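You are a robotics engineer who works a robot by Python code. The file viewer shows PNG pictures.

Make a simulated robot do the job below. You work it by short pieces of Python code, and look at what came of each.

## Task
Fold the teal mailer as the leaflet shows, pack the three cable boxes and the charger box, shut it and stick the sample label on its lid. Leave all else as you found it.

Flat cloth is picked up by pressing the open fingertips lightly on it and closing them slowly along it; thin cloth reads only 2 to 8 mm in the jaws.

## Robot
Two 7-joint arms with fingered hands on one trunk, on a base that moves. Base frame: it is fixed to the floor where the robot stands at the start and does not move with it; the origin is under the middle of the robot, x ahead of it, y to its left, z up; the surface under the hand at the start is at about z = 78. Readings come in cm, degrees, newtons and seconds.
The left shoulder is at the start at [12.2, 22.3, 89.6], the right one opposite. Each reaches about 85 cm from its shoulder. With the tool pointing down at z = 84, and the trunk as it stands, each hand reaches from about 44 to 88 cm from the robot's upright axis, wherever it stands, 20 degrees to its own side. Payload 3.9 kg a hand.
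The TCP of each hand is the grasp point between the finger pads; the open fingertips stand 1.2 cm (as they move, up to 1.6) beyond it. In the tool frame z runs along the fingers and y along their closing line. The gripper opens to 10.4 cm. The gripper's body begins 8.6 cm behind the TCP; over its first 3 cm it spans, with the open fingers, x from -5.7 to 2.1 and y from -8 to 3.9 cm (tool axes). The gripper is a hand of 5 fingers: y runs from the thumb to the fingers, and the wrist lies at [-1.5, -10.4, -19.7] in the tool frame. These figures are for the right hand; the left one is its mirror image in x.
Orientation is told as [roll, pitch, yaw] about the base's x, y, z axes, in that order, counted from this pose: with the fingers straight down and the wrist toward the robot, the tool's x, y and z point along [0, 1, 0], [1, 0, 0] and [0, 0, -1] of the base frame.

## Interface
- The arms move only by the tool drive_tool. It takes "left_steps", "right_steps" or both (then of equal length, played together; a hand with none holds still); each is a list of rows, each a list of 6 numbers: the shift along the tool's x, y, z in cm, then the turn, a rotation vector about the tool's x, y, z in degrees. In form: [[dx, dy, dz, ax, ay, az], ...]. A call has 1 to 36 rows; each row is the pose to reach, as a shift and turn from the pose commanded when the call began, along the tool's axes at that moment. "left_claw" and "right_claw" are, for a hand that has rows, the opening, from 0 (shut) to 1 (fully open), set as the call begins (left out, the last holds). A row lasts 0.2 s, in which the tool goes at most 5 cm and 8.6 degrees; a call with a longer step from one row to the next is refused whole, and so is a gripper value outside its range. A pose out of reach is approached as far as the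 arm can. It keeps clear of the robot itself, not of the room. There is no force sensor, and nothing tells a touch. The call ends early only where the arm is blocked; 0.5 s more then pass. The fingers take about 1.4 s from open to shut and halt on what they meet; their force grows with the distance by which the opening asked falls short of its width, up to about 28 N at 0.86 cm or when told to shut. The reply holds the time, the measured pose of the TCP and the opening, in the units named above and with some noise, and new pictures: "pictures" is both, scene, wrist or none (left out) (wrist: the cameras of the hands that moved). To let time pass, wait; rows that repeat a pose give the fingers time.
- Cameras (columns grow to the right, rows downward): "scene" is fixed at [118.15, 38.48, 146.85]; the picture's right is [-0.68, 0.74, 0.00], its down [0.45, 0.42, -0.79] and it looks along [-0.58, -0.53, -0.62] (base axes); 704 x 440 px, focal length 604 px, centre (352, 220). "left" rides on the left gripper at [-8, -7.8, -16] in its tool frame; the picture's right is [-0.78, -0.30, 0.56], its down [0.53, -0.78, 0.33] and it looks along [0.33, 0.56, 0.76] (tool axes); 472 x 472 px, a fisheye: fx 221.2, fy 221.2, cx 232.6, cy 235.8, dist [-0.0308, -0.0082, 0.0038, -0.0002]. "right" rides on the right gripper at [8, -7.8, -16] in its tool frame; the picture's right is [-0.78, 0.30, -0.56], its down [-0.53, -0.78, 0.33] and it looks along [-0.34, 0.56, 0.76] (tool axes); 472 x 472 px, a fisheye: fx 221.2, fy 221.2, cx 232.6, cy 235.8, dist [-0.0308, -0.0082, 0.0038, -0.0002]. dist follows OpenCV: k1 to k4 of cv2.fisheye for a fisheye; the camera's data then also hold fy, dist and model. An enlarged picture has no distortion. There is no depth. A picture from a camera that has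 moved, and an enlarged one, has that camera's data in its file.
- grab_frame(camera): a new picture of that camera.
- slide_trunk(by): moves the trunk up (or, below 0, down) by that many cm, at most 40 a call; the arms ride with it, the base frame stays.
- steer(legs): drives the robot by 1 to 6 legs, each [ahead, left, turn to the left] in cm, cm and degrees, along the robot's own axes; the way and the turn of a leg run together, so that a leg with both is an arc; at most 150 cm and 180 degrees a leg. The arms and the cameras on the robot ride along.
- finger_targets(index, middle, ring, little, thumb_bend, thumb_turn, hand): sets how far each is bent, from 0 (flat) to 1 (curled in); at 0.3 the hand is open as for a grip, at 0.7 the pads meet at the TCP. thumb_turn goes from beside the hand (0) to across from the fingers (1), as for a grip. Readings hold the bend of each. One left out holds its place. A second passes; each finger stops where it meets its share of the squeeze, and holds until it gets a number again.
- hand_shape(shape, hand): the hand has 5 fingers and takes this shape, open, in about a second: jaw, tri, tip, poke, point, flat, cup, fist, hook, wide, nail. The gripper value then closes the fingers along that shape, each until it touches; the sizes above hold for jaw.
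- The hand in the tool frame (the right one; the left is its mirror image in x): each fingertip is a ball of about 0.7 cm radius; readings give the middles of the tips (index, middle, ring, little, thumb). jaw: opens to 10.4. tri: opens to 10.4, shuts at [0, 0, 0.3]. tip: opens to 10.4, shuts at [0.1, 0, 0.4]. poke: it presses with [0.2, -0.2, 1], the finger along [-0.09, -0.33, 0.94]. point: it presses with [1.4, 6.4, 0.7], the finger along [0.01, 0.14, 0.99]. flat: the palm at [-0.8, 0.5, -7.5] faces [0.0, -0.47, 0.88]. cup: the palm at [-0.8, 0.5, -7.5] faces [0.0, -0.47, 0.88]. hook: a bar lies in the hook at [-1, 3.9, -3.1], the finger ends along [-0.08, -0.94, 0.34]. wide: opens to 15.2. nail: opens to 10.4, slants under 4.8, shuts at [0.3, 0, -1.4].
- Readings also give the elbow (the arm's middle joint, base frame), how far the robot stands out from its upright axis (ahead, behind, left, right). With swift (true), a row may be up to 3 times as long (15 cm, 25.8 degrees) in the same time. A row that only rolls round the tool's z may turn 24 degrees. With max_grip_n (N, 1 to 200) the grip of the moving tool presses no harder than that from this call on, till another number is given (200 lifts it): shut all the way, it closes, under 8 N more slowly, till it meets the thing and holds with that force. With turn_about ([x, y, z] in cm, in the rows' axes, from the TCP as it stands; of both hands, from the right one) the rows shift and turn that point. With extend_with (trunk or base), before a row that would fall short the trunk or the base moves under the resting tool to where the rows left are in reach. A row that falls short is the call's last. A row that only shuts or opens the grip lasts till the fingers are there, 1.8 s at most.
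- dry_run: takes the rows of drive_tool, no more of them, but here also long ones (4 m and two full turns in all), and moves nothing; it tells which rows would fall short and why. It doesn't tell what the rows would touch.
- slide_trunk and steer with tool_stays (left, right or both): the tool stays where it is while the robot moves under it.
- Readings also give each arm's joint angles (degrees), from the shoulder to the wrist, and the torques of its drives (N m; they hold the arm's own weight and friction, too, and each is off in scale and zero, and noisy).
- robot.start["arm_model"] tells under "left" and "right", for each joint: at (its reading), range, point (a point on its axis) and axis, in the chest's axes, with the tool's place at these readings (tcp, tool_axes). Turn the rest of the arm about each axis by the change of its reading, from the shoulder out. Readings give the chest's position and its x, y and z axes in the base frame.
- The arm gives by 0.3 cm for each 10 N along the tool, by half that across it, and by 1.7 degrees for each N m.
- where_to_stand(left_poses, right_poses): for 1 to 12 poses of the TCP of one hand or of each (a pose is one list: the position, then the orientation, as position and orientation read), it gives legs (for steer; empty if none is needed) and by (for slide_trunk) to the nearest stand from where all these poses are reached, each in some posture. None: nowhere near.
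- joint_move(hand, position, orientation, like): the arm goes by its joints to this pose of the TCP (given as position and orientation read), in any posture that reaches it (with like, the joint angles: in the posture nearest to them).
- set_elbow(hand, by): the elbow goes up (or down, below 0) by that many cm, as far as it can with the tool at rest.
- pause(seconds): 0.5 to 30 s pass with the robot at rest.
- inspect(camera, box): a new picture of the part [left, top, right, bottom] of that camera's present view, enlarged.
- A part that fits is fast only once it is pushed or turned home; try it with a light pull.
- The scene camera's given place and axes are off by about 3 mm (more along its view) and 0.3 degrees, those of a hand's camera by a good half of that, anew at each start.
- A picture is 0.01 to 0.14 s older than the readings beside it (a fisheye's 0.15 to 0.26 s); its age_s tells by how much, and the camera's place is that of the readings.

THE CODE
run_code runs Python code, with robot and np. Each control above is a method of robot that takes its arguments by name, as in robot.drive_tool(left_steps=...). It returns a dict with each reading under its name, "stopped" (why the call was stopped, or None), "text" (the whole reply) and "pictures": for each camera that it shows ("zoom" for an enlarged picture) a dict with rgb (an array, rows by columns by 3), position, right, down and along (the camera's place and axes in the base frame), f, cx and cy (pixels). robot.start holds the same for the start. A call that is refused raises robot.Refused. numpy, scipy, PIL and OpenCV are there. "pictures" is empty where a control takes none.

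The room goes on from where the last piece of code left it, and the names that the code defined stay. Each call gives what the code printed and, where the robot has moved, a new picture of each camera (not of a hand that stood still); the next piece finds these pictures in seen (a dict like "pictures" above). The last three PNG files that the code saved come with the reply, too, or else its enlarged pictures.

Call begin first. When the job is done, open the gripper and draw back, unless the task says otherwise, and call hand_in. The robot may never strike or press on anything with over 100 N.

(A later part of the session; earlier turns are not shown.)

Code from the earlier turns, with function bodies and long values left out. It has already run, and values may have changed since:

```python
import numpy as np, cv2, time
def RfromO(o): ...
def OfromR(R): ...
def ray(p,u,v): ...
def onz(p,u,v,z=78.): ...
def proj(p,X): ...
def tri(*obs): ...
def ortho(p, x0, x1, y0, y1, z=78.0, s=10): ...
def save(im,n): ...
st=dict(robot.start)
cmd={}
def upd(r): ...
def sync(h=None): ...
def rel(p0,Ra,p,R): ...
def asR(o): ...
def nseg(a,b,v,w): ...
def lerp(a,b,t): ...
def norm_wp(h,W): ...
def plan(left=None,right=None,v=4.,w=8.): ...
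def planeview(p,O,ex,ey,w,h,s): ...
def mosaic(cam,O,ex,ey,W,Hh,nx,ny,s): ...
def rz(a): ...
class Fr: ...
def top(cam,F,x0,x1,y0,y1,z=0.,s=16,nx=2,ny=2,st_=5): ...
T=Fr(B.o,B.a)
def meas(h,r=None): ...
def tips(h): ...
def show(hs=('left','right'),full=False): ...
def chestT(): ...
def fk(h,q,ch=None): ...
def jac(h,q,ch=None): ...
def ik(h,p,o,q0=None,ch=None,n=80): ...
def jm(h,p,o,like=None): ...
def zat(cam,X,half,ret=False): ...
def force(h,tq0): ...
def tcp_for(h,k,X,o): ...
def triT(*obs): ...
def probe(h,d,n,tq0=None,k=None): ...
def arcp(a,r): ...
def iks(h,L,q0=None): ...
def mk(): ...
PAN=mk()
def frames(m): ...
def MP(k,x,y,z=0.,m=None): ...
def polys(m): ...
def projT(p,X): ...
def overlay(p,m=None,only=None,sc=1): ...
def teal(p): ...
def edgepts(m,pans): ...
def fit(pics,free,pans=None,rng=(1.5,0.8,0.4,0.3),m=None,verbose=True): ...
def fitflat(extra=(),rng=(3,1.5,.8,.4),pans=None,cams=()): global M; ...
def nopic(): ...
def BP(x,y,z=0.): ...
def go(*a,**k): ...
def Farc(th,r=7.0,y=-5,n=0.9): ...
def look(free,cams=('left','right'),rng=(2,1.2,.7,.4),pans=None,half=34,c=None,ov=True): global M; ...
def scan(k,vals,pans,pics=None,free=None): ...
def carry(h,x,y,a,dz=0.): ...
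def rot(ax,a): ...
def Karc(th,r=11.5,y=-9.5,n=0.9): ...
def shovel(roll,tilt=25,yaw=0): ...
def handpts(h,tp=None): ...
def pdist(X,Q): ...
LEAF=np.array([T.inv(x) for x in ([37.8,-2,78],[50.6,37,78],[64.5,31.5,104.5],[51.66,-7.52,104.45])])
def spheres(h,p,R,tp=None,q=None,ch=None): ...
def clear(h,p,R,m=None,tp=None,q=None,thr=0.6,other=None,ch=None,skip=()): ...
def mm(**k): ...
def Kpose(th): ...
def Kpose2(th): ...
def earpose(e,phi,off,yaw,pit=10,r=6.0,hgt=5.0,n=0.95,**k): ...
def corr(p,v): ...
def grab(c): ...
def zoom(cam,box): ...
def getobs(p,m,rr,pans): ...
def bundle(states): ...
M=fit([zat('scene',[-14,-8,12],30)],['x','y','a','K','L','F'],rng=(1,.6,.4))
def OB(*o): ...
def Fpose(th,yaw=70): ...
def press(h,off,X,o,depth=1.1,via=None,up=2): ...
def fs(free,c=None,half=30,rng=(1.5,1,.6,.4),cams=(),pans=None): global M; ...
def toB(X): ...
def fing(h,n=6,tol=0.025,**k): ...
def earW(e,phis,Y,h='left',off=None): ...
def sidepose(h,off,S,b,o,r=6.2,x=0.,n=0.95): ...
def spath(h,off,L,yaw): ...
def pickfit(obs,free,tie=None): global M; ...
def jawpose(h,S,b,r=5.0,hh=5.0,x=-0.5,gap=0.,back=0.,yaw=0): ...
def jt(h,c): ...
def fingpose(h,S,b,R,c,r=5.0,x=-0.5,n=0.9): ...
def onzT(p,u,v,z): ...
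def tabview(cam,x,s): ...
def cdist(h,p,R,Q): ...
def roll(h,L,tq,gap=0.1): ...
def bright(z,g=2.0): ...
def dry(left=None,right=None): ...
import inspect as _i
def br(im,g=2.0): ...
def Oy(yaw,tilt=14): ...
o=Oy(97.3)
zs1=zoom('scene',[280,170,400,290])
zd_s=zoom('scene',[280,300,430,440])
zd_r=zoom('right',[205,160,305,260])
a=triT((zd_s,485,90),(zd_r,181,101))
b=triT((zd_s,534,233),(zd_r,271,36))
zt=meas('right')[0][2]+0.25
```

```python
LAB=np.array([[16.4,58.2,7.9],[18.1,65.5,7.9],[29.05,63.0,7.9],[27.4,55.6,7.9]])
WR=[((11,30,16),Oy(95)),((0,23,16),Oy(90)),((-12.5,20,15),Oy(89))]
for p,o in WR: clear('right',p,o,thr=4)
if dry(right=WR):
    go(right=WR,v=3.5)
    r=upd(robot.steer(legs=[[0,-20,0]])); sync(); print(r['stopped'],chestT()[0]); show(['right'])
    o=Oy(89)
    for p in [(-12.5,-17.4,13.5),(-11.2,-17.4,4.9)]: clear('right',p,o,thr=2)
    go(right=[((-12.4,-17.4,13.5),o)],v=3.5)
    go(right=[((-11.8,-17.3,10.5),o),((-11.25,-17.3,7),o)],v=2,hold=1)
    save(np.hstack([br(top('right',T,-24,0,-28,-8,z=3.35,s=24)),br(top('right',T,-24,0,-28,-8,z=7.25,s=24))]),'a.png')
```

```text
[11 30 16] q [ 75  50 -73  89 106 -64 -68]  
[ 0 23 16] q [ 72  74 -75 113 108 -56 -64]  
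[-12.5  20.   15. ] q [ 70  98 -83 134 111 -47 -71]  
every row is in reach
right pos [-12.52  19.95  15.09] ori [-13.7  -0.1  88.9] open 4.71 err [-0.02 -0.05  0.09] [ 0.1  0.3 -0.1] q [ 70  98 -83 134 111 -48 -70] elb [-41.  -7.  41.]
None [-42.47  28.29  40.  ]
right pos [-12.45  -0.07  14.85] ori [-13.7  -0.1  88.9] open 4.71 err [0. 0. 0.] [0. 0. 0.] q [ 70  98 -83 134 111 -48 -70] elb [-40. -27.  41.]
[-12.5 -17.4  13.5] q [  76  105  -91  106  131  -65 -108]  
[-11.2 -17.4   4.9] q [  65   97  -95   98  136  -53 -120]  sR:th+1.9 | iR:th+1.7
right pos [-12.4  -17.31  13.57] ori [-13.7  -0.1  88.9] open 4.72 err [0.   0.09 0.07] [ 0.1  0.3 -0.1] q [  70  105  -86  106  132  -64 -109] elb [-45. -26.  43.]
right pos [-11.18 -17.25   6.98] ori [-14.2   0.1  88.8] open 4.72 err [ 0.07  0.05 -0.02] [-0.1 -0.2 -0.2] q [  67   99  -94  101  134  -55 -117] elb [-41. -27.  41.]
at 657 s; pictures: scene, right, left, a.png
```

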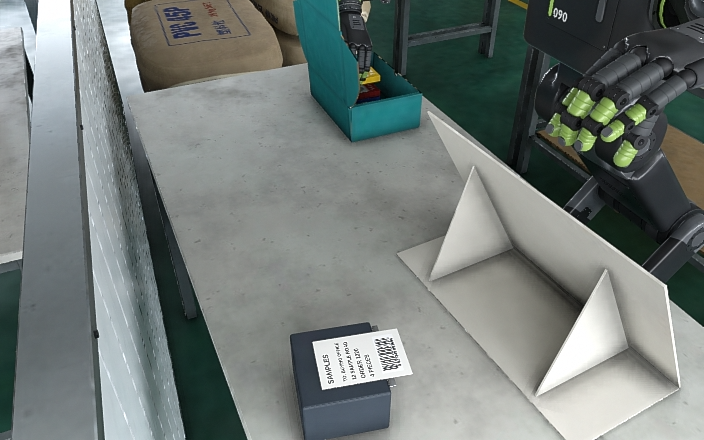

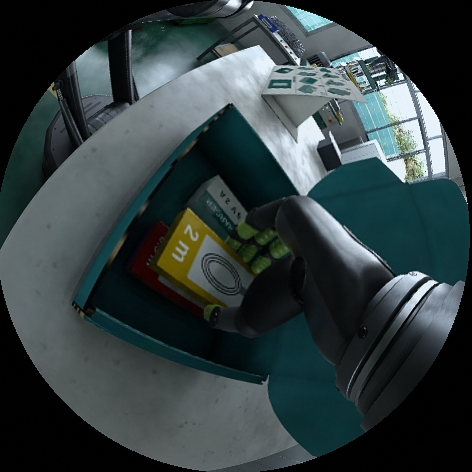

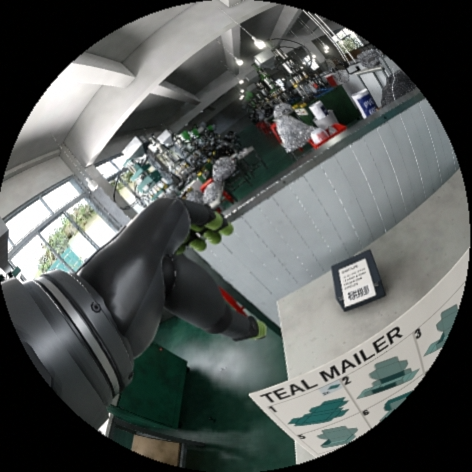

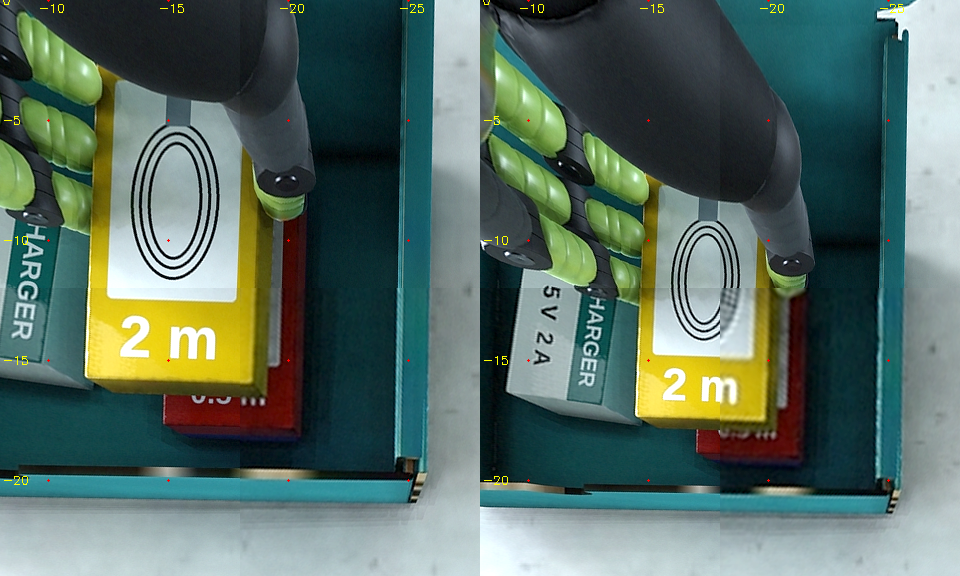

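```python
o=Oy(89)
go(right=[((-11.3,-17.55,4.9),o)],v=1,hold=1)
go(right=[((-11.3,-17.55,4.9),o)],rc=0.66,hold=5)
go(right=[((-11.6,-17.5,8),o),((-12.7,-17.4,15),o)],v=2.5)
save(br(top('right',T,-24,0,-28,0,z=4.95,s=28)),'a.png')
```

```text
right pos [-11.32 -17.53   5.08] ori [-14.1   0.   88.8] open 4.72 err [-0.02  0.02  0.18] [-0.  -0.1 -0.2] q [  66   97  -96   99  136  -53 -120] elb [-41. -27.  41.]
right pos [-11.32 -17.52   5.11] ori [-14.2   0.1  88.8] open 6.95 err [-0.02  0.03  0.21] [-0.1 -0.2 -0.2] q [  66   97  -96   99  136  -53 -120] elb [-41. -27.  41.]
right pos [-12.78 -17.27  15.23] ori [-14.2   0.1  88.8] open 6.95 err [-0.08  0.13  0.23] [-0.1 -0.2 -0.2] q [  73  107  -86  107  131  -66 -107] elb [-45. -26.  43.]
at 662 s; pictures: scene, right, a.png
```

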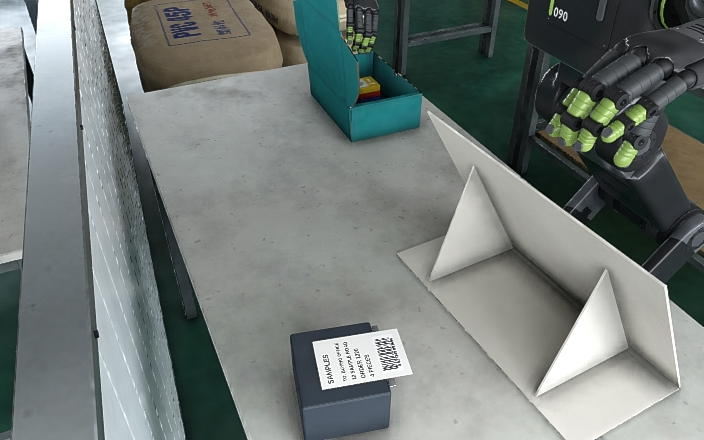

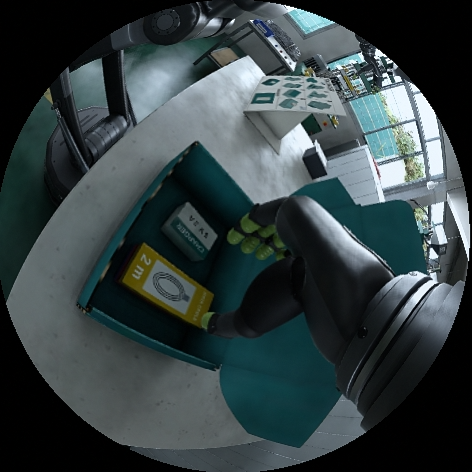

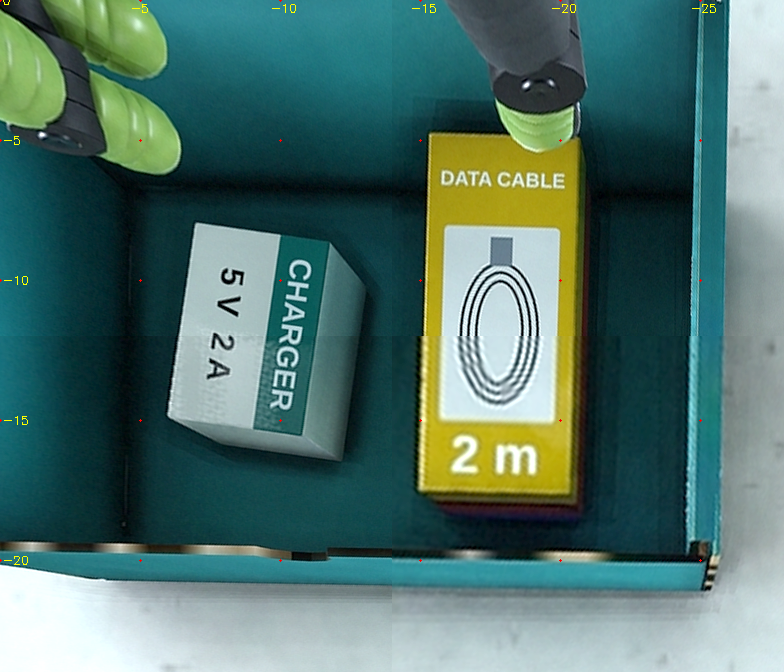

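```python
r=upd(robot.steer(legs=[[-17,0,0]])); sync(); print(r['stopped'],chestT()[0])
r=upd(robot.steer(legs=[[0,-20,0]])); sync(); print(r['stopped'],chestT()[0]); show()
print(PAN['wL']); print(PAN['T']); print(PAN['L'])
```

```text
None [-59.7   28.43  40.25]
None [-59.51   8.27  40.2 ]
left pos [-13.23  50.43  39.98] ori [ -0.3 -30.2   0.3] open 8.94 err [0. 0. 0.] [0. 0. 0.] q [ 47 107 -30 123  72 -38  41] elb [-60.  62.  47.]
right pos [-29.69 -37.09  15.25] ori [-14.1   0.1  88.9] open 6.95 err [0. 0. 0.] [0. 0. 0.] q [  73  107  -86  107  132  -66 -107] elb [-62. -46.  43.]
('L', (0, 11.65), (0, 1), [(16.95, 11.65), (17.6, 13.6), (19.400000000000002, 15.7), (23.9, 19.15), (29.8, 19.15), (32.4, 11.65)], [1, 2, 3, 4])
('L', (33.1, 0), (1, 0), [(33.1, -11.25), (39.1, -11.25), (40.300000000000004, -10.7), (40.7, -9.5), (40.7, 9.5), (40.300000000000004, 10.7), (39.1, 11.25), (33.1, 11.25)], [0, 3, 6])
('K', (16.8, 0), (1, 0), [(16.8, -11.65), (33.1, -11.65), (33.1, 11.65), (16.8, 11.65)], [])
at 666 s; pictures: scene, right, left
```

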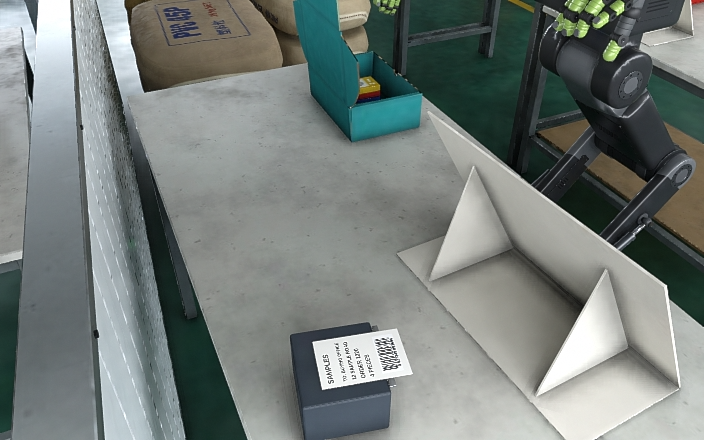

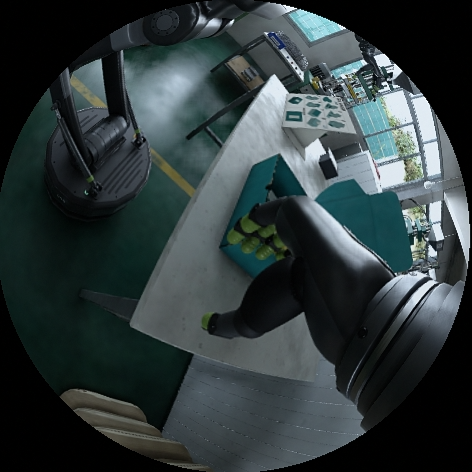

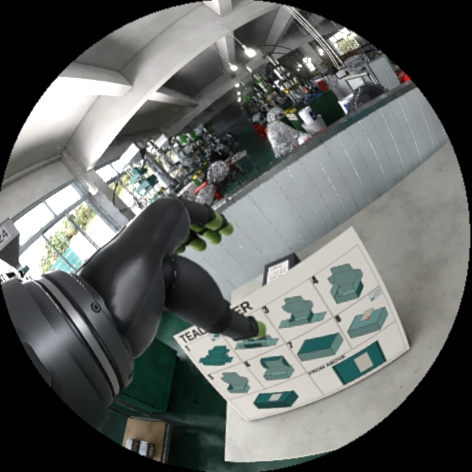

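```python
O_=T.P(LEAF[2]); ex_=T.P(LEAF[3])-T.P(LEAF[2]); W_=np.linalg.norm(ex_); ex_/=W_; ey_=T.P(LEAF[1])-T.P(LEAF[2]); H_=np.linalg.norm(ey_); ey_/=H_
im=mosaic('left',O_+ey_*11,ex_,ey_,W_+1,H_-10,4,2,34); save(im,'leaf.png')
```

```text
at 666 s; pictures: leaf.png
```

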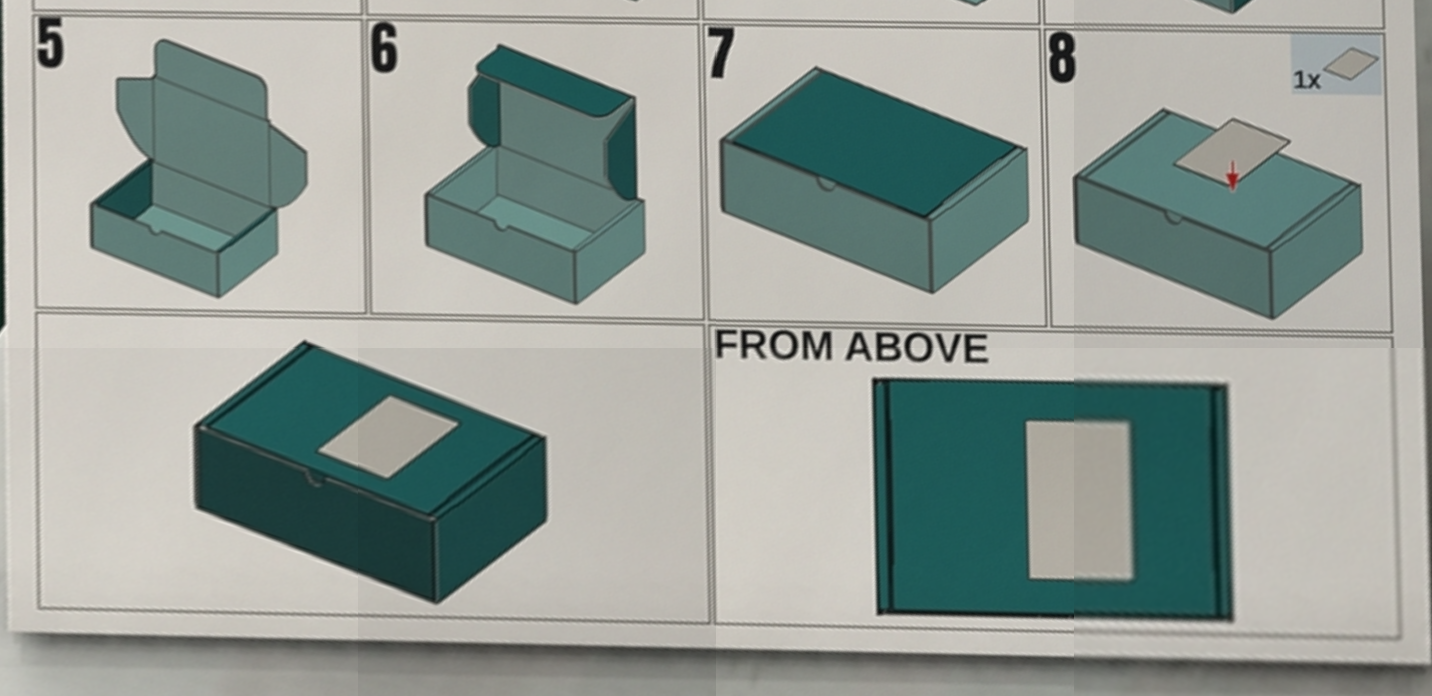

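```python
r=upd(robot.steer(legs=[[0,-21,0]])); sync(); print(r['stopped'],chestT()[0]); show()
WL=[((-16,20,30),[0,-15,-15]),((-20,12,24),[0,-10,-25])]
WR=[((-24,-48,22),[0,0,60]),((-20,-38,24),[0,-10,25])]
for p,o in WL: clear('left',p,o,thr=3)
for p,o in WR: clear('right',p,o,thr=3)
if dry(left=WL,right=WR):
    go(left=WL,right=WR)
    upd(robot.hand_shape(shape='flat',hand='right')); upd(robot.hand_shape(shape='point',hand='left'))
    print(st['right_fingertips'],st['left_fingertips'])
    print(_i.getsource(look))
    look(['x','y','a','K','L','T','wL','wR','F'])
```

```text
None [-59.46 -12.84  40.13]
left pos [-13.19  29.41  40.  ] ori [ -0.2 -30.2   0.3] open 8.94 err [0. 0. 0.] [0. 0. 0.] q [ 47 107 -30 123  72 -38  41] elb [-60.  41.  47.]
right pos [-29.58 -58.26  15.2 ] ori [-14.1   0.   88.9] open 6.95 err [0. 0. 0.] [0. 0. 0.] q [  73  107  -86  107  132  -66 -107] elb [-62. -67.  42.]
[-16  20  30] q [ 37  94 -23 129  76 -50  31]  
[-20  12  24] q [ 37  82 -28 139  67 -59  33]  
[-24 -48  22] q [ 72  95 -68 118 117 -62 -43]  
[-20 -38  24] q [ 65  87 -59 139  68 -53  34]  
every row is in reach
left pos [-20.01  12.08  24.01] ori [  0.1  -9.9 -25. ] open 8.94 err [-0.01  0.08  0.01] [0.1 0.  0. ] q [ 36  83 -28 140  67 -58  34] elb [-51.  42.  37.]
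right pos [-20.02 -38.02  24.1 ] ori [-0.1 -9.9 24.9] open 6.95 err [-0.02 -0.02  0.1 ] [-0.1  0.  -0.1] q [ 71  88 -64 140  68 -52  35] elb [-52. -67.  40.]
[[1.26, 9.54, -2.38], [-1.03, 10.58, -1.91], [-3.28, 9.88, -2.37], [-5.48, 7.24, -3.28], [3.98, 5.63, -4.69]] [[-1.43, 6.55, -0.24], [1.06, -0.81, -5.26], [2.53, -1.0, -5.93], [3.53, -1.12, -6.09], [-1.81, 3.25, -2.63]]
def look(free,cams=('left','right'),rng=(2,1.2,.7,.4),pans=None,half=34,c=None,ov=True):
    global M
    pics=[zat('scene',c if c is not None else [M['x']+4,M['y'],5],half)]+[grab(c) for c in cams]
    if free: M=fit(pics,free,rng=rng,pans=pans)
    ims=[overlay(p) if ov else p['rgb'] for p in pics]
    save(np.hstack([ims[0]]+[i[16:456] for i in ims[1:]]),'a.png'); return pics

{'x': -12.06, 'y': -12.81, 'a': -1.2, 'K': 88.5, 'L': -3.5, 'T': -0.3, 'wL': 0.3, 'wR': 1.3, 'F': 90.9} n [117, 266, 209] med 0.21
at 673 s; pictures: scene, right, left, a.png
```

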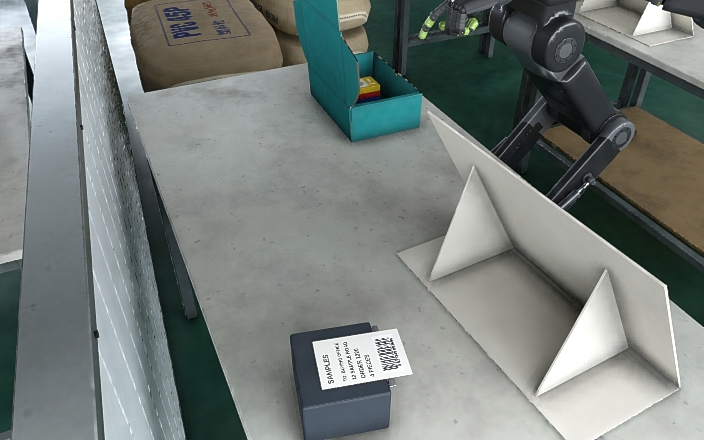

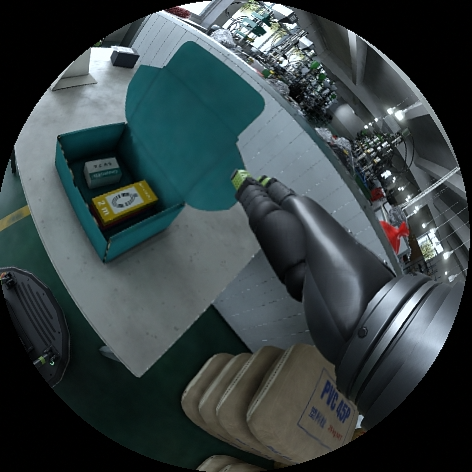

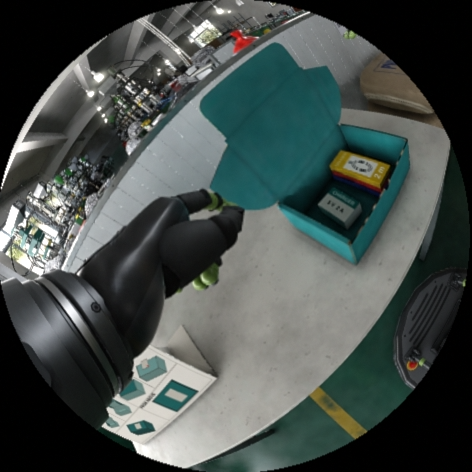

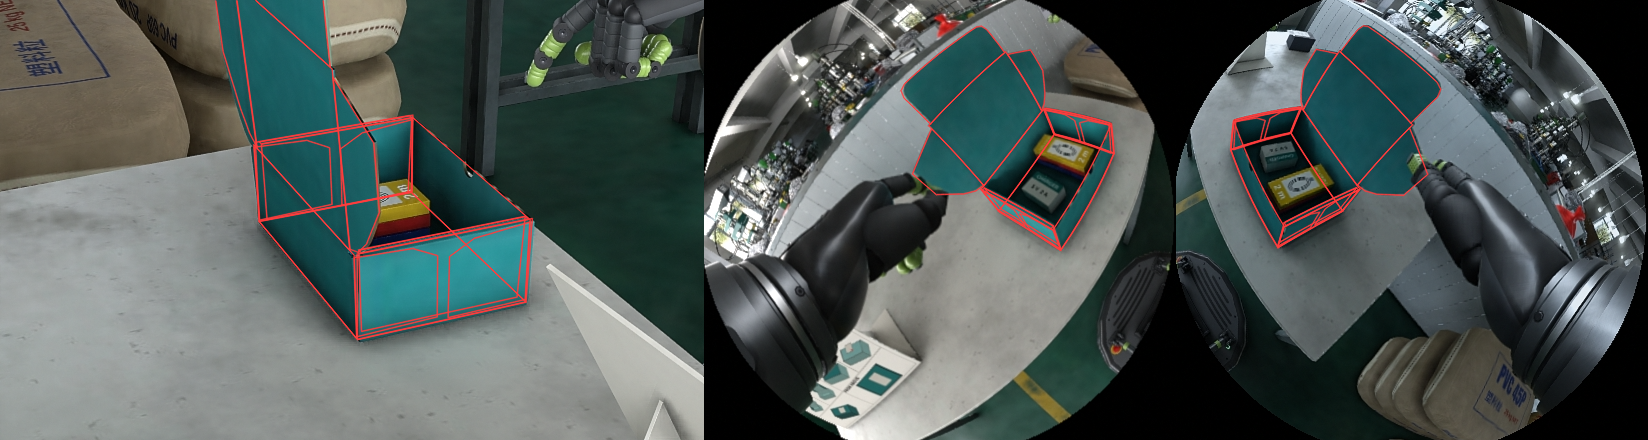

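```python
FD=np.array([0,0.824,0.567]); FN=np.array([0,-0.567,0.824]); FT=np.array([-1.03,10.58,-1.91])
def tuckpose(th,L,slope,ov=2.6,y0=-2,off=(0,0,0)):
    m=mm(T=th,L=L); R=asR(OB(0,slope-34.5,0))
    el=180-(m['K']+L+th)   # elevation of the tuck, pointing to the robot
    if el>slope:
        X=MP('T',40.7,y0,0,m); k=FT-FD*ov+FN*0.78
    else:
        X=MP('T',40.7-ov,y0,-0.85,m); k=FT
    return (X-R@k+np.array(off,float),R)
print((asR(OB(0,10.5,0))@FD).round(2), MP('T',40.7,-2,0).round(1))
W=[tuckpose(0,-3.5,45,off=(-2,-12,5)),tuckpose(0,-3.5,45,off=(1.5,0,3)),tuckpose(0,-3.5,45,off=(1.5,0,0))]
W2=[tuckpose(0,-3.5,45),tuckpose(2,3,45),tuckpose(6,9,44)]
W3=[tuckpose(20,9,40),tuckpose(40,8,35),tuckpose(60,7,27),tuckpose(80,5,27),tuckpose(100,2,32)]
pre=[((-24,-36,34),[0,0,15])]
for p,o in pre+W: clear('right',p,o,thr=2)
for p,o in W2+W3: print(p.round(1))
if dry(right=pre+W+W2+W3):
    go(right=pre+W,v=3); look([],c=[-4,-13,20])
```

```text
[ 0.71 -0.01 -0.71] [ -1.2 -15.   32.3]
[-24 -36  34] q [ 96  74 -59 138  88 -88  50]  
[-11.6 -25.8  36.1] q [112  39 -84 105  86 -94  67]  
[ -8.1 -13.8  34.1] q [109  18 -86  89  81 -92  72]  
[ -8.1 -13.8  31.1] q [105  19 -86  92  77 -91  74]  T:litT+0.2,idx+0.8,ring+0.9
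[ -9.6 -13.8  31.1]
[-12.6 -13.8  31.1]
[-15.6 -13.7  30.7]
[-17.2 -13.7  29.4]
[-18.7 -13.6  27.3]
[-19.3 -13.6  24.3]
[-19.4 -13.6  22.9]
[-19.  -13.6  22.4]
every row is in reach
right pos [ -8.18 -13.81  31.06] ori [-0.2 10.5 -1.3] open 0.04 err [-0.07  0.02 -0.01] [-0.2  0.  -0.1] q [ 99  18 -78  92  72 -97  73] elb [-24. -43.  45.]
at 678 s; pictures: scene, right, a.png
```

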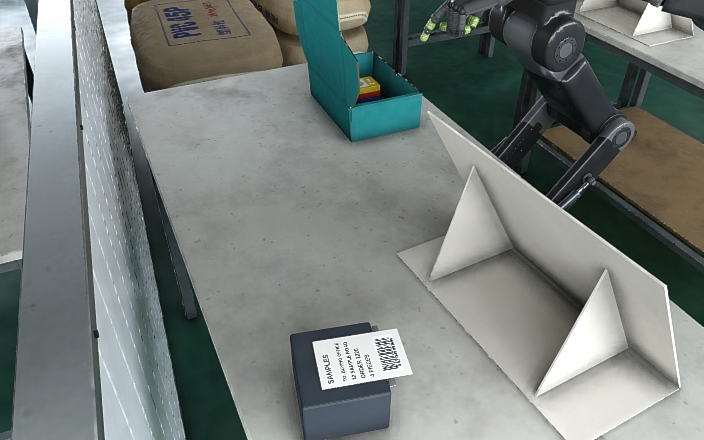

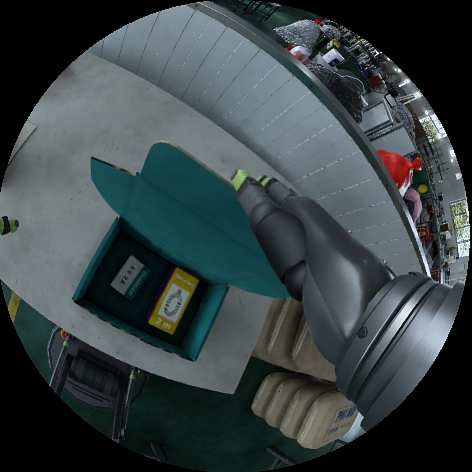

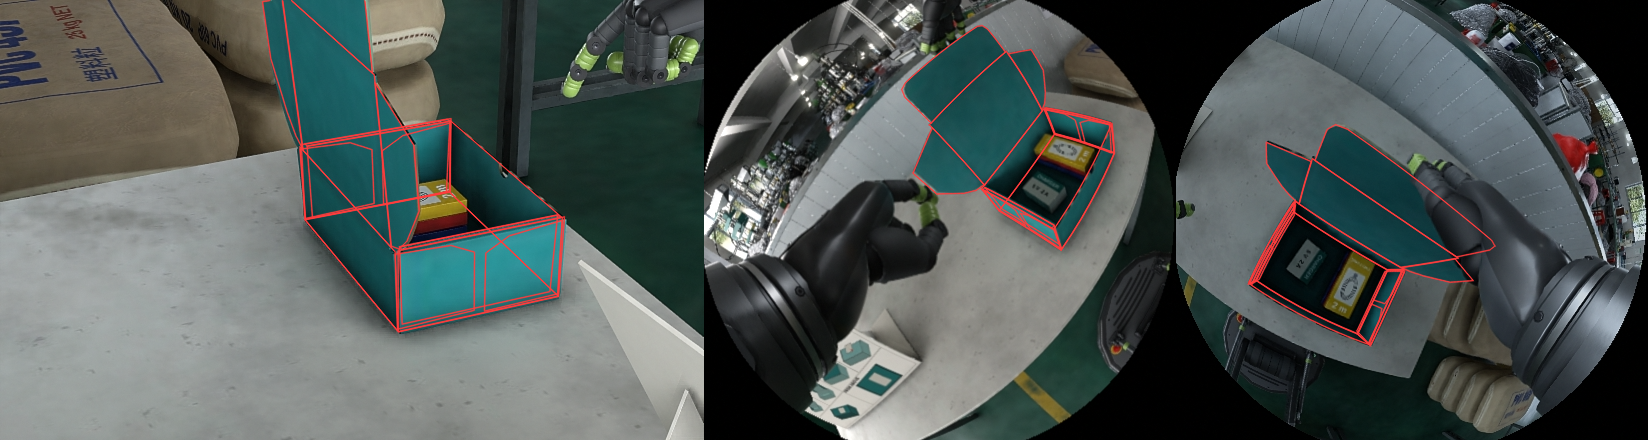

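```python
WL=[((-12,14,26),[0,-30,-55])]
clear('left',*WL[0],thr=3)
if dry(left=WL): go(left=WL)
go(right=W2,v=1.2,hold=1)
M.update(L=9,T=5); look(['x','y','a','L','T'],c=[-4,-13,20]);
```

```text
[-12  14  26] q [ 27  71 -17 110 116 -48 -42]  
every row is in reach
left pos [-12.12  14.14  25.9 ] ori [ -0.4 -29.9 -54.9] open 0.01 err [-0.12  0.14 -0.1 ] [-0.1  0.3 -0.1] q [ 31  76 -24 110 122 -44 -45] elb [-50.  41.  33.]
right pos [-15.42 -13.82  30.59] ori [-0.1  9.7 -1.2] open 0.04 err [ 0.16 -0.12 -0.08] [-0.1  0.2  0. ] q [ 102   21  -79  109   76 -100   87] elb [-24. -45.  46.]
{'x': -12.23, 'y': -12.81, 'a': -1.2, 'L': 10.1, 'T': 0.1} n [131, 270, 149] med 0.25
at 682 s; pictures: scene, right, left, a.png
```

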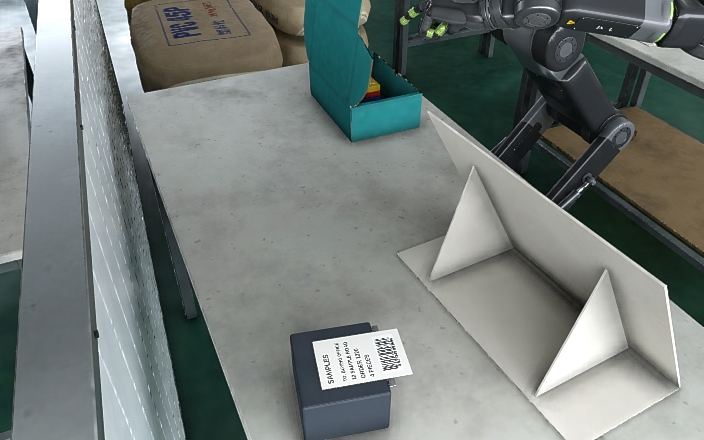

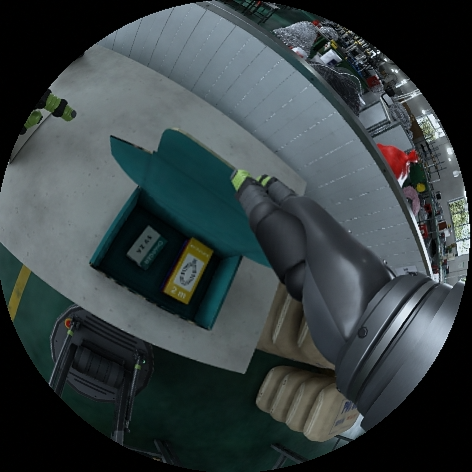

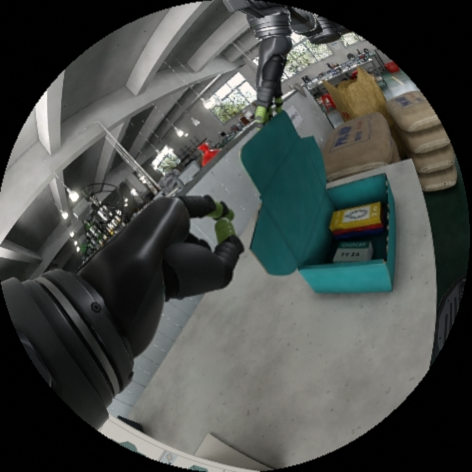

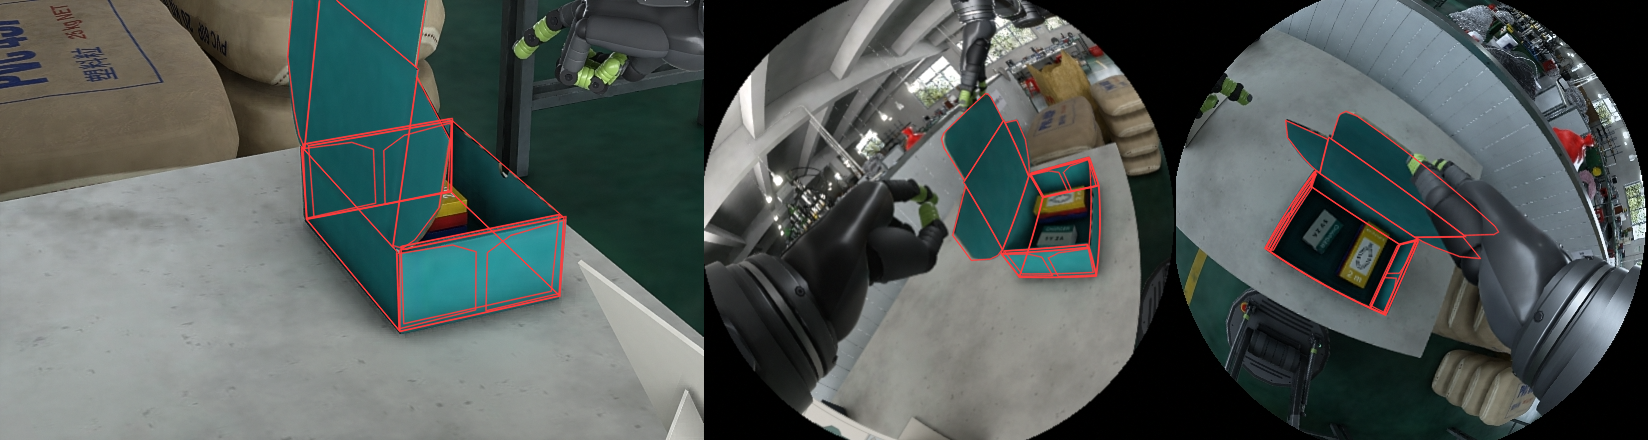

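```python
go(right=[tuckpose(3,15,44),tuckpose(7,20,42)],v=1.2,hold=1)
M.update(L=20,T=5); look(['x','y','a','L','T'],c=[-4,-13,20]); print(tips('right')[:4].round(1), MP('T',40.7,-2,0).round(1))
z_=zat('left',MP('T',38,0,0),12)
```

```text
right pos [-20.29 -13.69  29.19] ori [-0.   7.5 -1. ] open 9.6 err [-0.05 -0.08  0.04] [-0.  -0.   0.2] q [105  22 -82 120  77 -99  98] elb [-25. -45.  47.]
{'x': -12.68, 'y': -12.55, 'a': -1.1, 'L': 19.8, 'T': 1.7} n [114, 258, 152] med 0.29
[[-10.5 -12.7  30.3]
 [ -9.6 -14.9  29.7]
 [-10.4 -17.1  30.3]
 [-12.8 -19.3  31.5]] [-11.7 -14.6  31.1]
at 684 s; pictures: scene, right, a.png
```

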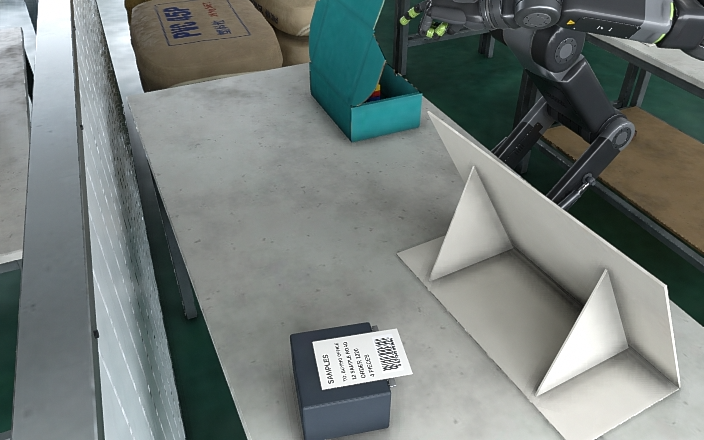

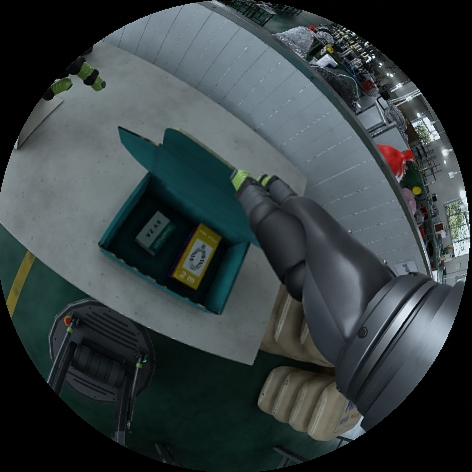

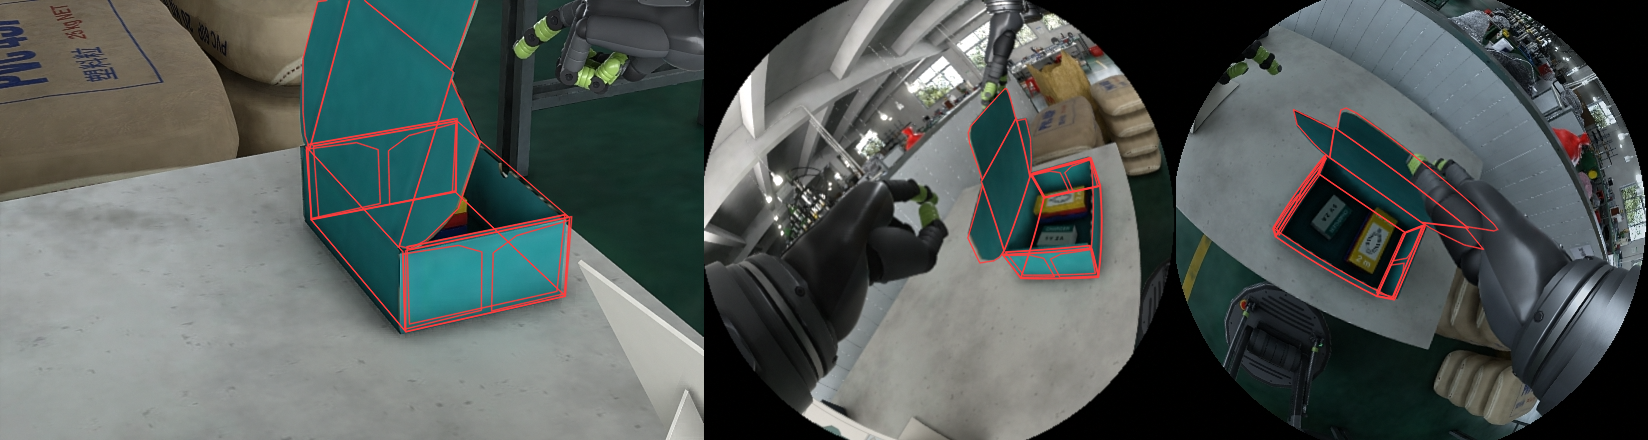

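```python
M.update(x=-12.1,y=-12.8,a=-1.2,K=89.5)
W=[tuckpose(5,19,30,ov=2.5),tuckpose(6,18.5,14,ov=2.5)]
W2=[tuckpose(15,16.5,13,ov=2.5),tuckpose(28,13,13,ov=2.5)]
if dry(right=W+W2+[tuckpose(65,6,14),tuckpose(100,3,30)]):
    go(right=W,v=1,w=4,hold=1); go(right=W2,v=0.5,w=4,hold=1)
    M.update(L=13,T=28); look(['L','T'],c=[-4,-13,20],rng=(3,2,1.2,.7,.4)); print(tips('right')[:4].round(1), MP('T',40.7,-2,0).round(1))
```

```text
every row is in reach
right pos [-18.39 -13.74  25.63] ori [ -0.  -20.7  -1.1] open 0.01 err [-0.09 -0.1   0.03] [-0.  -0.2  0.1] q [ 107   16 -102  134   45 -103  118] elb [-24. -42.  48.]
right pos [-18.82 -13.58  24.99] ori [ -0.1 -22.5  -1.3] open 9.6 err [-0.27  0.05  0.26] [-0.1 -1.  -0.1] q [ 110   14 -106  135   44 -103  123] elb [-25. -41.  49.]
{'L': 21.5, 'T': -1.2} n [107, 252, 199] med 0.3
[[-10.8 -12.5  31. ]
 [ -9.8 -14.8  30.8]
 [-10.7 -17.   31.2]
 [-13.4 -19.2  30.9]] [-12.  -14.8  30.9]
at 687 s; pictures: scene, right, a.png
```

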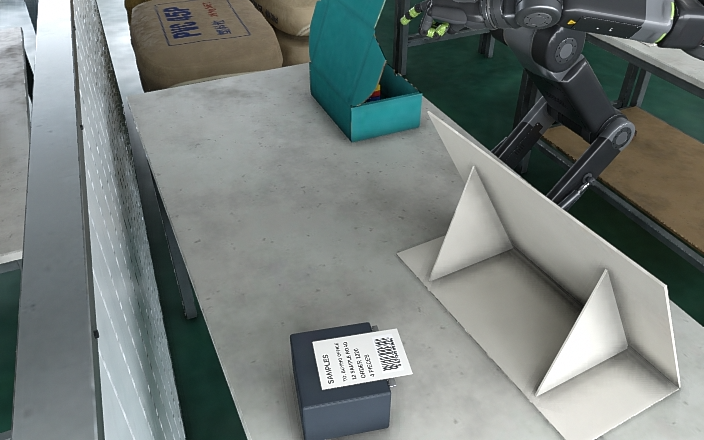

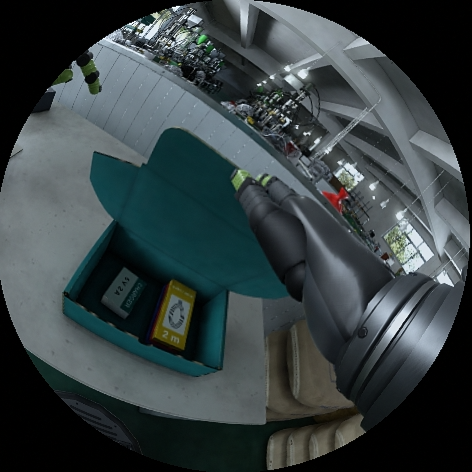

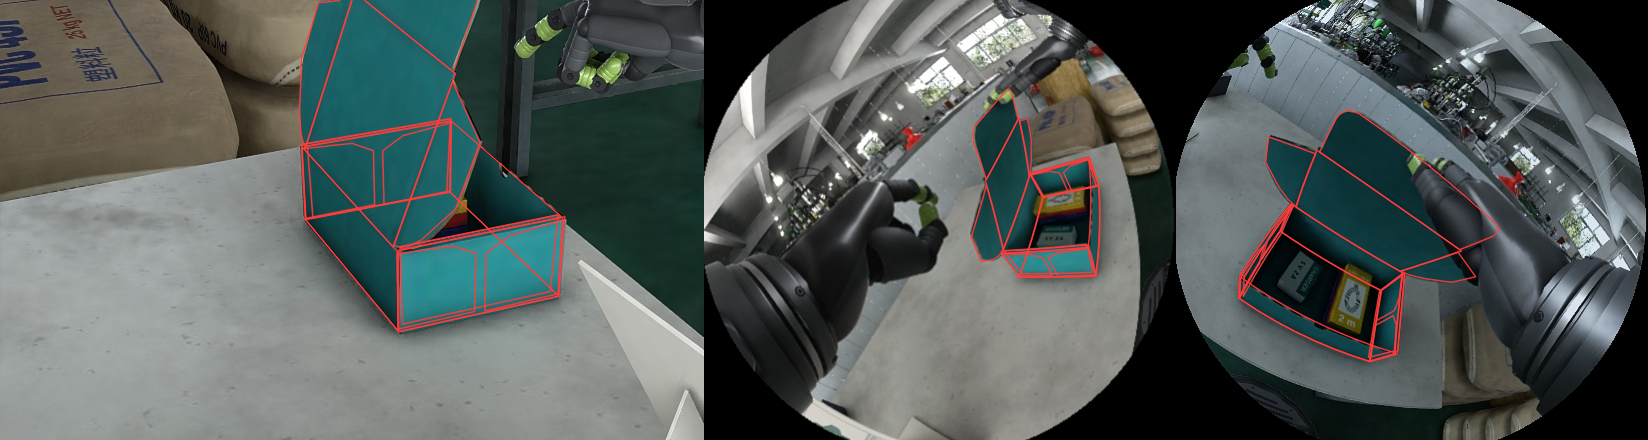

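```python
tpL=np.array(st['left_fingertips'][0])
def sup(L,gap=0.0,s=14.3,y=3):
    m=mm(L=L); R=asR(OB(0,-58,-15)); X=MP('L',16.8+s,y,0.85+gap,m); return (X-R@tpL,R)
W=[((-22,8,22),[0,-45,-35]),sup(21.5,5),sup(21.5,0.5)]
for p,o in W: clear('left',p,o,thr=2,other=('right',*cmd['right']))
clear('left',*sup(8),m=mm(L=8,T=45),thr=2)
if dry(left=W+[sup(8)]):
    go(left=W,v=3)
    go(left=[sup(13)],v=0.7,hold=1)
    M.update(L=13,T=28); look(['L','T'],c=[-4,-13,20],rng=(3,2,1.2,.7,.4)); show(['right']); print(tips('right')[:4].round(1), MP('T',40.7,-2,0).round(1))
```

```text
[-22   8  22] q [ 28  96 -61 144 117  25 -48]  
[-16.9  -7.5  14.4] q [ 16  38 -65 128 117  55 -96]  
[-12.7  -7.6  16. ] q [-12  -4 -18 125  -1 -18  -7]  L:idxT+0.4,idx+2.0 | T:idxT+1.5
[-9.1 -7.7 17.2] q [ -3   0 -21 121 -11 -22   8]  L:idxT-0.0,idx+1.7 | T:idxT+1.3,idx+1.7
left hand would fall short: row 2 (row 2: joint 4 at its end (1 is at the shoulder); short by 16.8 cm and 21.0 degrees; another posture of the arm reaches the last pose; with extend_with the robot looks for a place from which the rows are in reach)
at 687 s; pictures: scene
```

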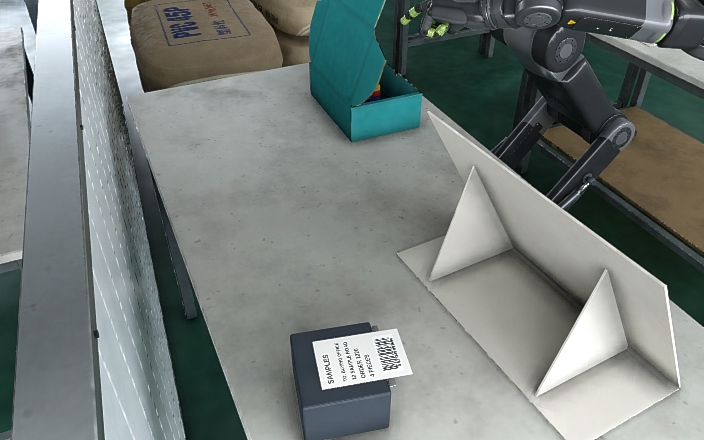

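```python
def sup(L,gap=0.0,s=14.0,y=5):
    m=mm(L=L); R=asR(OB(0,-32,-15)); X=MP('L',16.8+s,y,0.85+gap,m); return (X-R@tpL,R)
W=[((-18,8,23),[0,-25,-35]),sup(21.5,3.5),sup(21.5,0.5)]
for p,o in W: clear('left',p,o,thr=2,other=('right',*cmd['right']))
clear('left',*sup(8),m=mm(L=8,T=45),thr=2)
if dry(left=W+[sup(8)]):
    go(left=W,v=3)
    go(left=[sup(13)],v=0.7,hold=1)
    M.update(L=13,T=28); look(['L','T'],c=[-4,-13,20],rng=(3,2,1.2,.7,.4)); show(['right']); print(tips('right')[:4].round(1), MP('T',40.7,-2,0).round(1))
```

```text
[-18   8  23] q [ 29  82 -32 139  53 -35  32]  
[-17.3  -5.   16.7] q [ 16  30 -43 141 -10 -73  42]  
[-14.5  -5.   17.7] q [ 23  30 -43 137  -5 -73  43]  L:idxT+0.4,idx+1.2 | T:idx+1.2,idxT+1.8
[-10.9  -5.1  18.9] q [ 30  30 -44 132   0 -72  44]  L:idxT-0.1,idx+1.1 | T:idx+0.7,ringK+1.1,midK+1.2
left hand would fall short: row 2 (row 2: joint 4 at its end (1 is at the shoulder); short by 9.4 cm and 14.0 degrees; another posture of the arm reaches the last pose; with extend_with the robot looks for a place from which the rows are in reach)
at 687 s; pictures: scene
```

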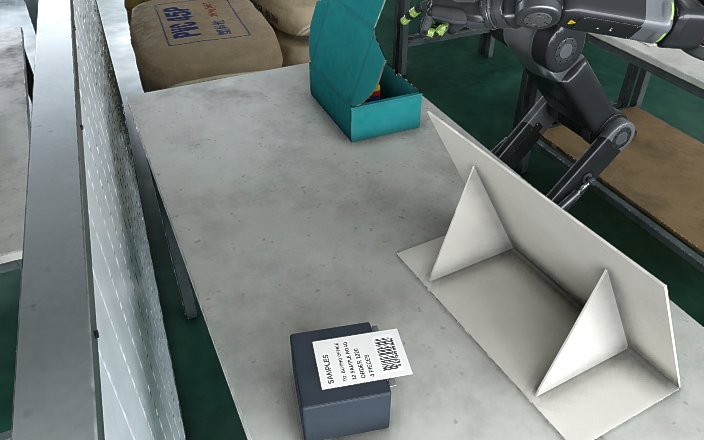

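```python
def sup(L,gap=0.0,s=13.7,y=5):
    m=mm(L=L); R=asR(OB(0,-28,-18)); X=MP('L',16.8+s,y,0.85+gap,m); return (X-R@tpL,R)
W=[((-15,10,16),[0,-20,-40]),((-15.5,0,15),[0,-22,-25]),sup(21.5,2),sup(21.5,0.5)]
for p,o in W: clear('left',p,o,thr=2,other=('right',*cmd['right']))
clear('left',*sup(10),m=mm(L=10,T=38),thr=2)
if dry(left=W+[sup(8)]):
    go(left=W,v=3)
    go(left=[sup(13)],v=0.7,hold=1)
    M.update(L=13,T=28); look(['L','T'],c=[-4,-13,20],rng=(3,2,1.2,.7,.4)); show(['right']); print(tips('right')[:4].round(1), MP('T',40.7,-2,0).round(1))
```

```text
[-15  10  16] q [ 30  75 -40 126  67 -32   7]  
[-15.5   0.   15. ] q [ 28  49 -42 136  20 -63  42]  
[-15.9  -4.7  17.3] q [ 27  35 -45 139   3 -75  44]  L:idxT+1.9
[-14.5  -4.7  17.9] q [ 30  35 -46 137   5 -75  45]  L:idxT+0.4,idx+1.0 | T:idx+1.1
[-11.4  -4.8  18.9] q [ 36  35 -46 132   9 -73  45]  L:idxT-0.1,idx+0.9 | T:idx+0.8,ringK+1.0,midK+1.2
every row is in reach
left pos [-14.36  -4.67  17.68] ori [ -0.4 -27.9 -19.1] open 0.01 err [ 0.11  0.04 -0.18] [-0.3  0.2 -0.1] q [ 27  34 -43 137   5 -74  43] elb [-42.  27.  16.]
left pos [-12.06  -4.7   18.57] ori [ -0.2 -27.8 -19.3] open 9.6 err [ 0.03  0.06 -0.17] [-0.1  0.2 -0.2] q [ 32  34 -43 134   9 -74  42] elb [-40.  27.  16.]
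{'L': 28.3, 'T': -34.1} n [63, 131, 144] med 0.28
right pos [-18.56 -13.59  24.79] ori [ -0.2 -21.8  -1.1] open 0.02 err [-0.02  0.04  0.06] [-0.2 -0.3  0. ] q [ 110   14 -106  135   45 -102  122] elb [-24. -41.  49.]
[[-10.5 -12.7  30.7]
 [ -9.5 -14.9  30.6]
 [-10.4 -17.1  30.7]
 [-13.  -19.2  30.8]] [-10.3 -14.8  30.5]
at 692 s; pictures: scene, right, left, a.png
```

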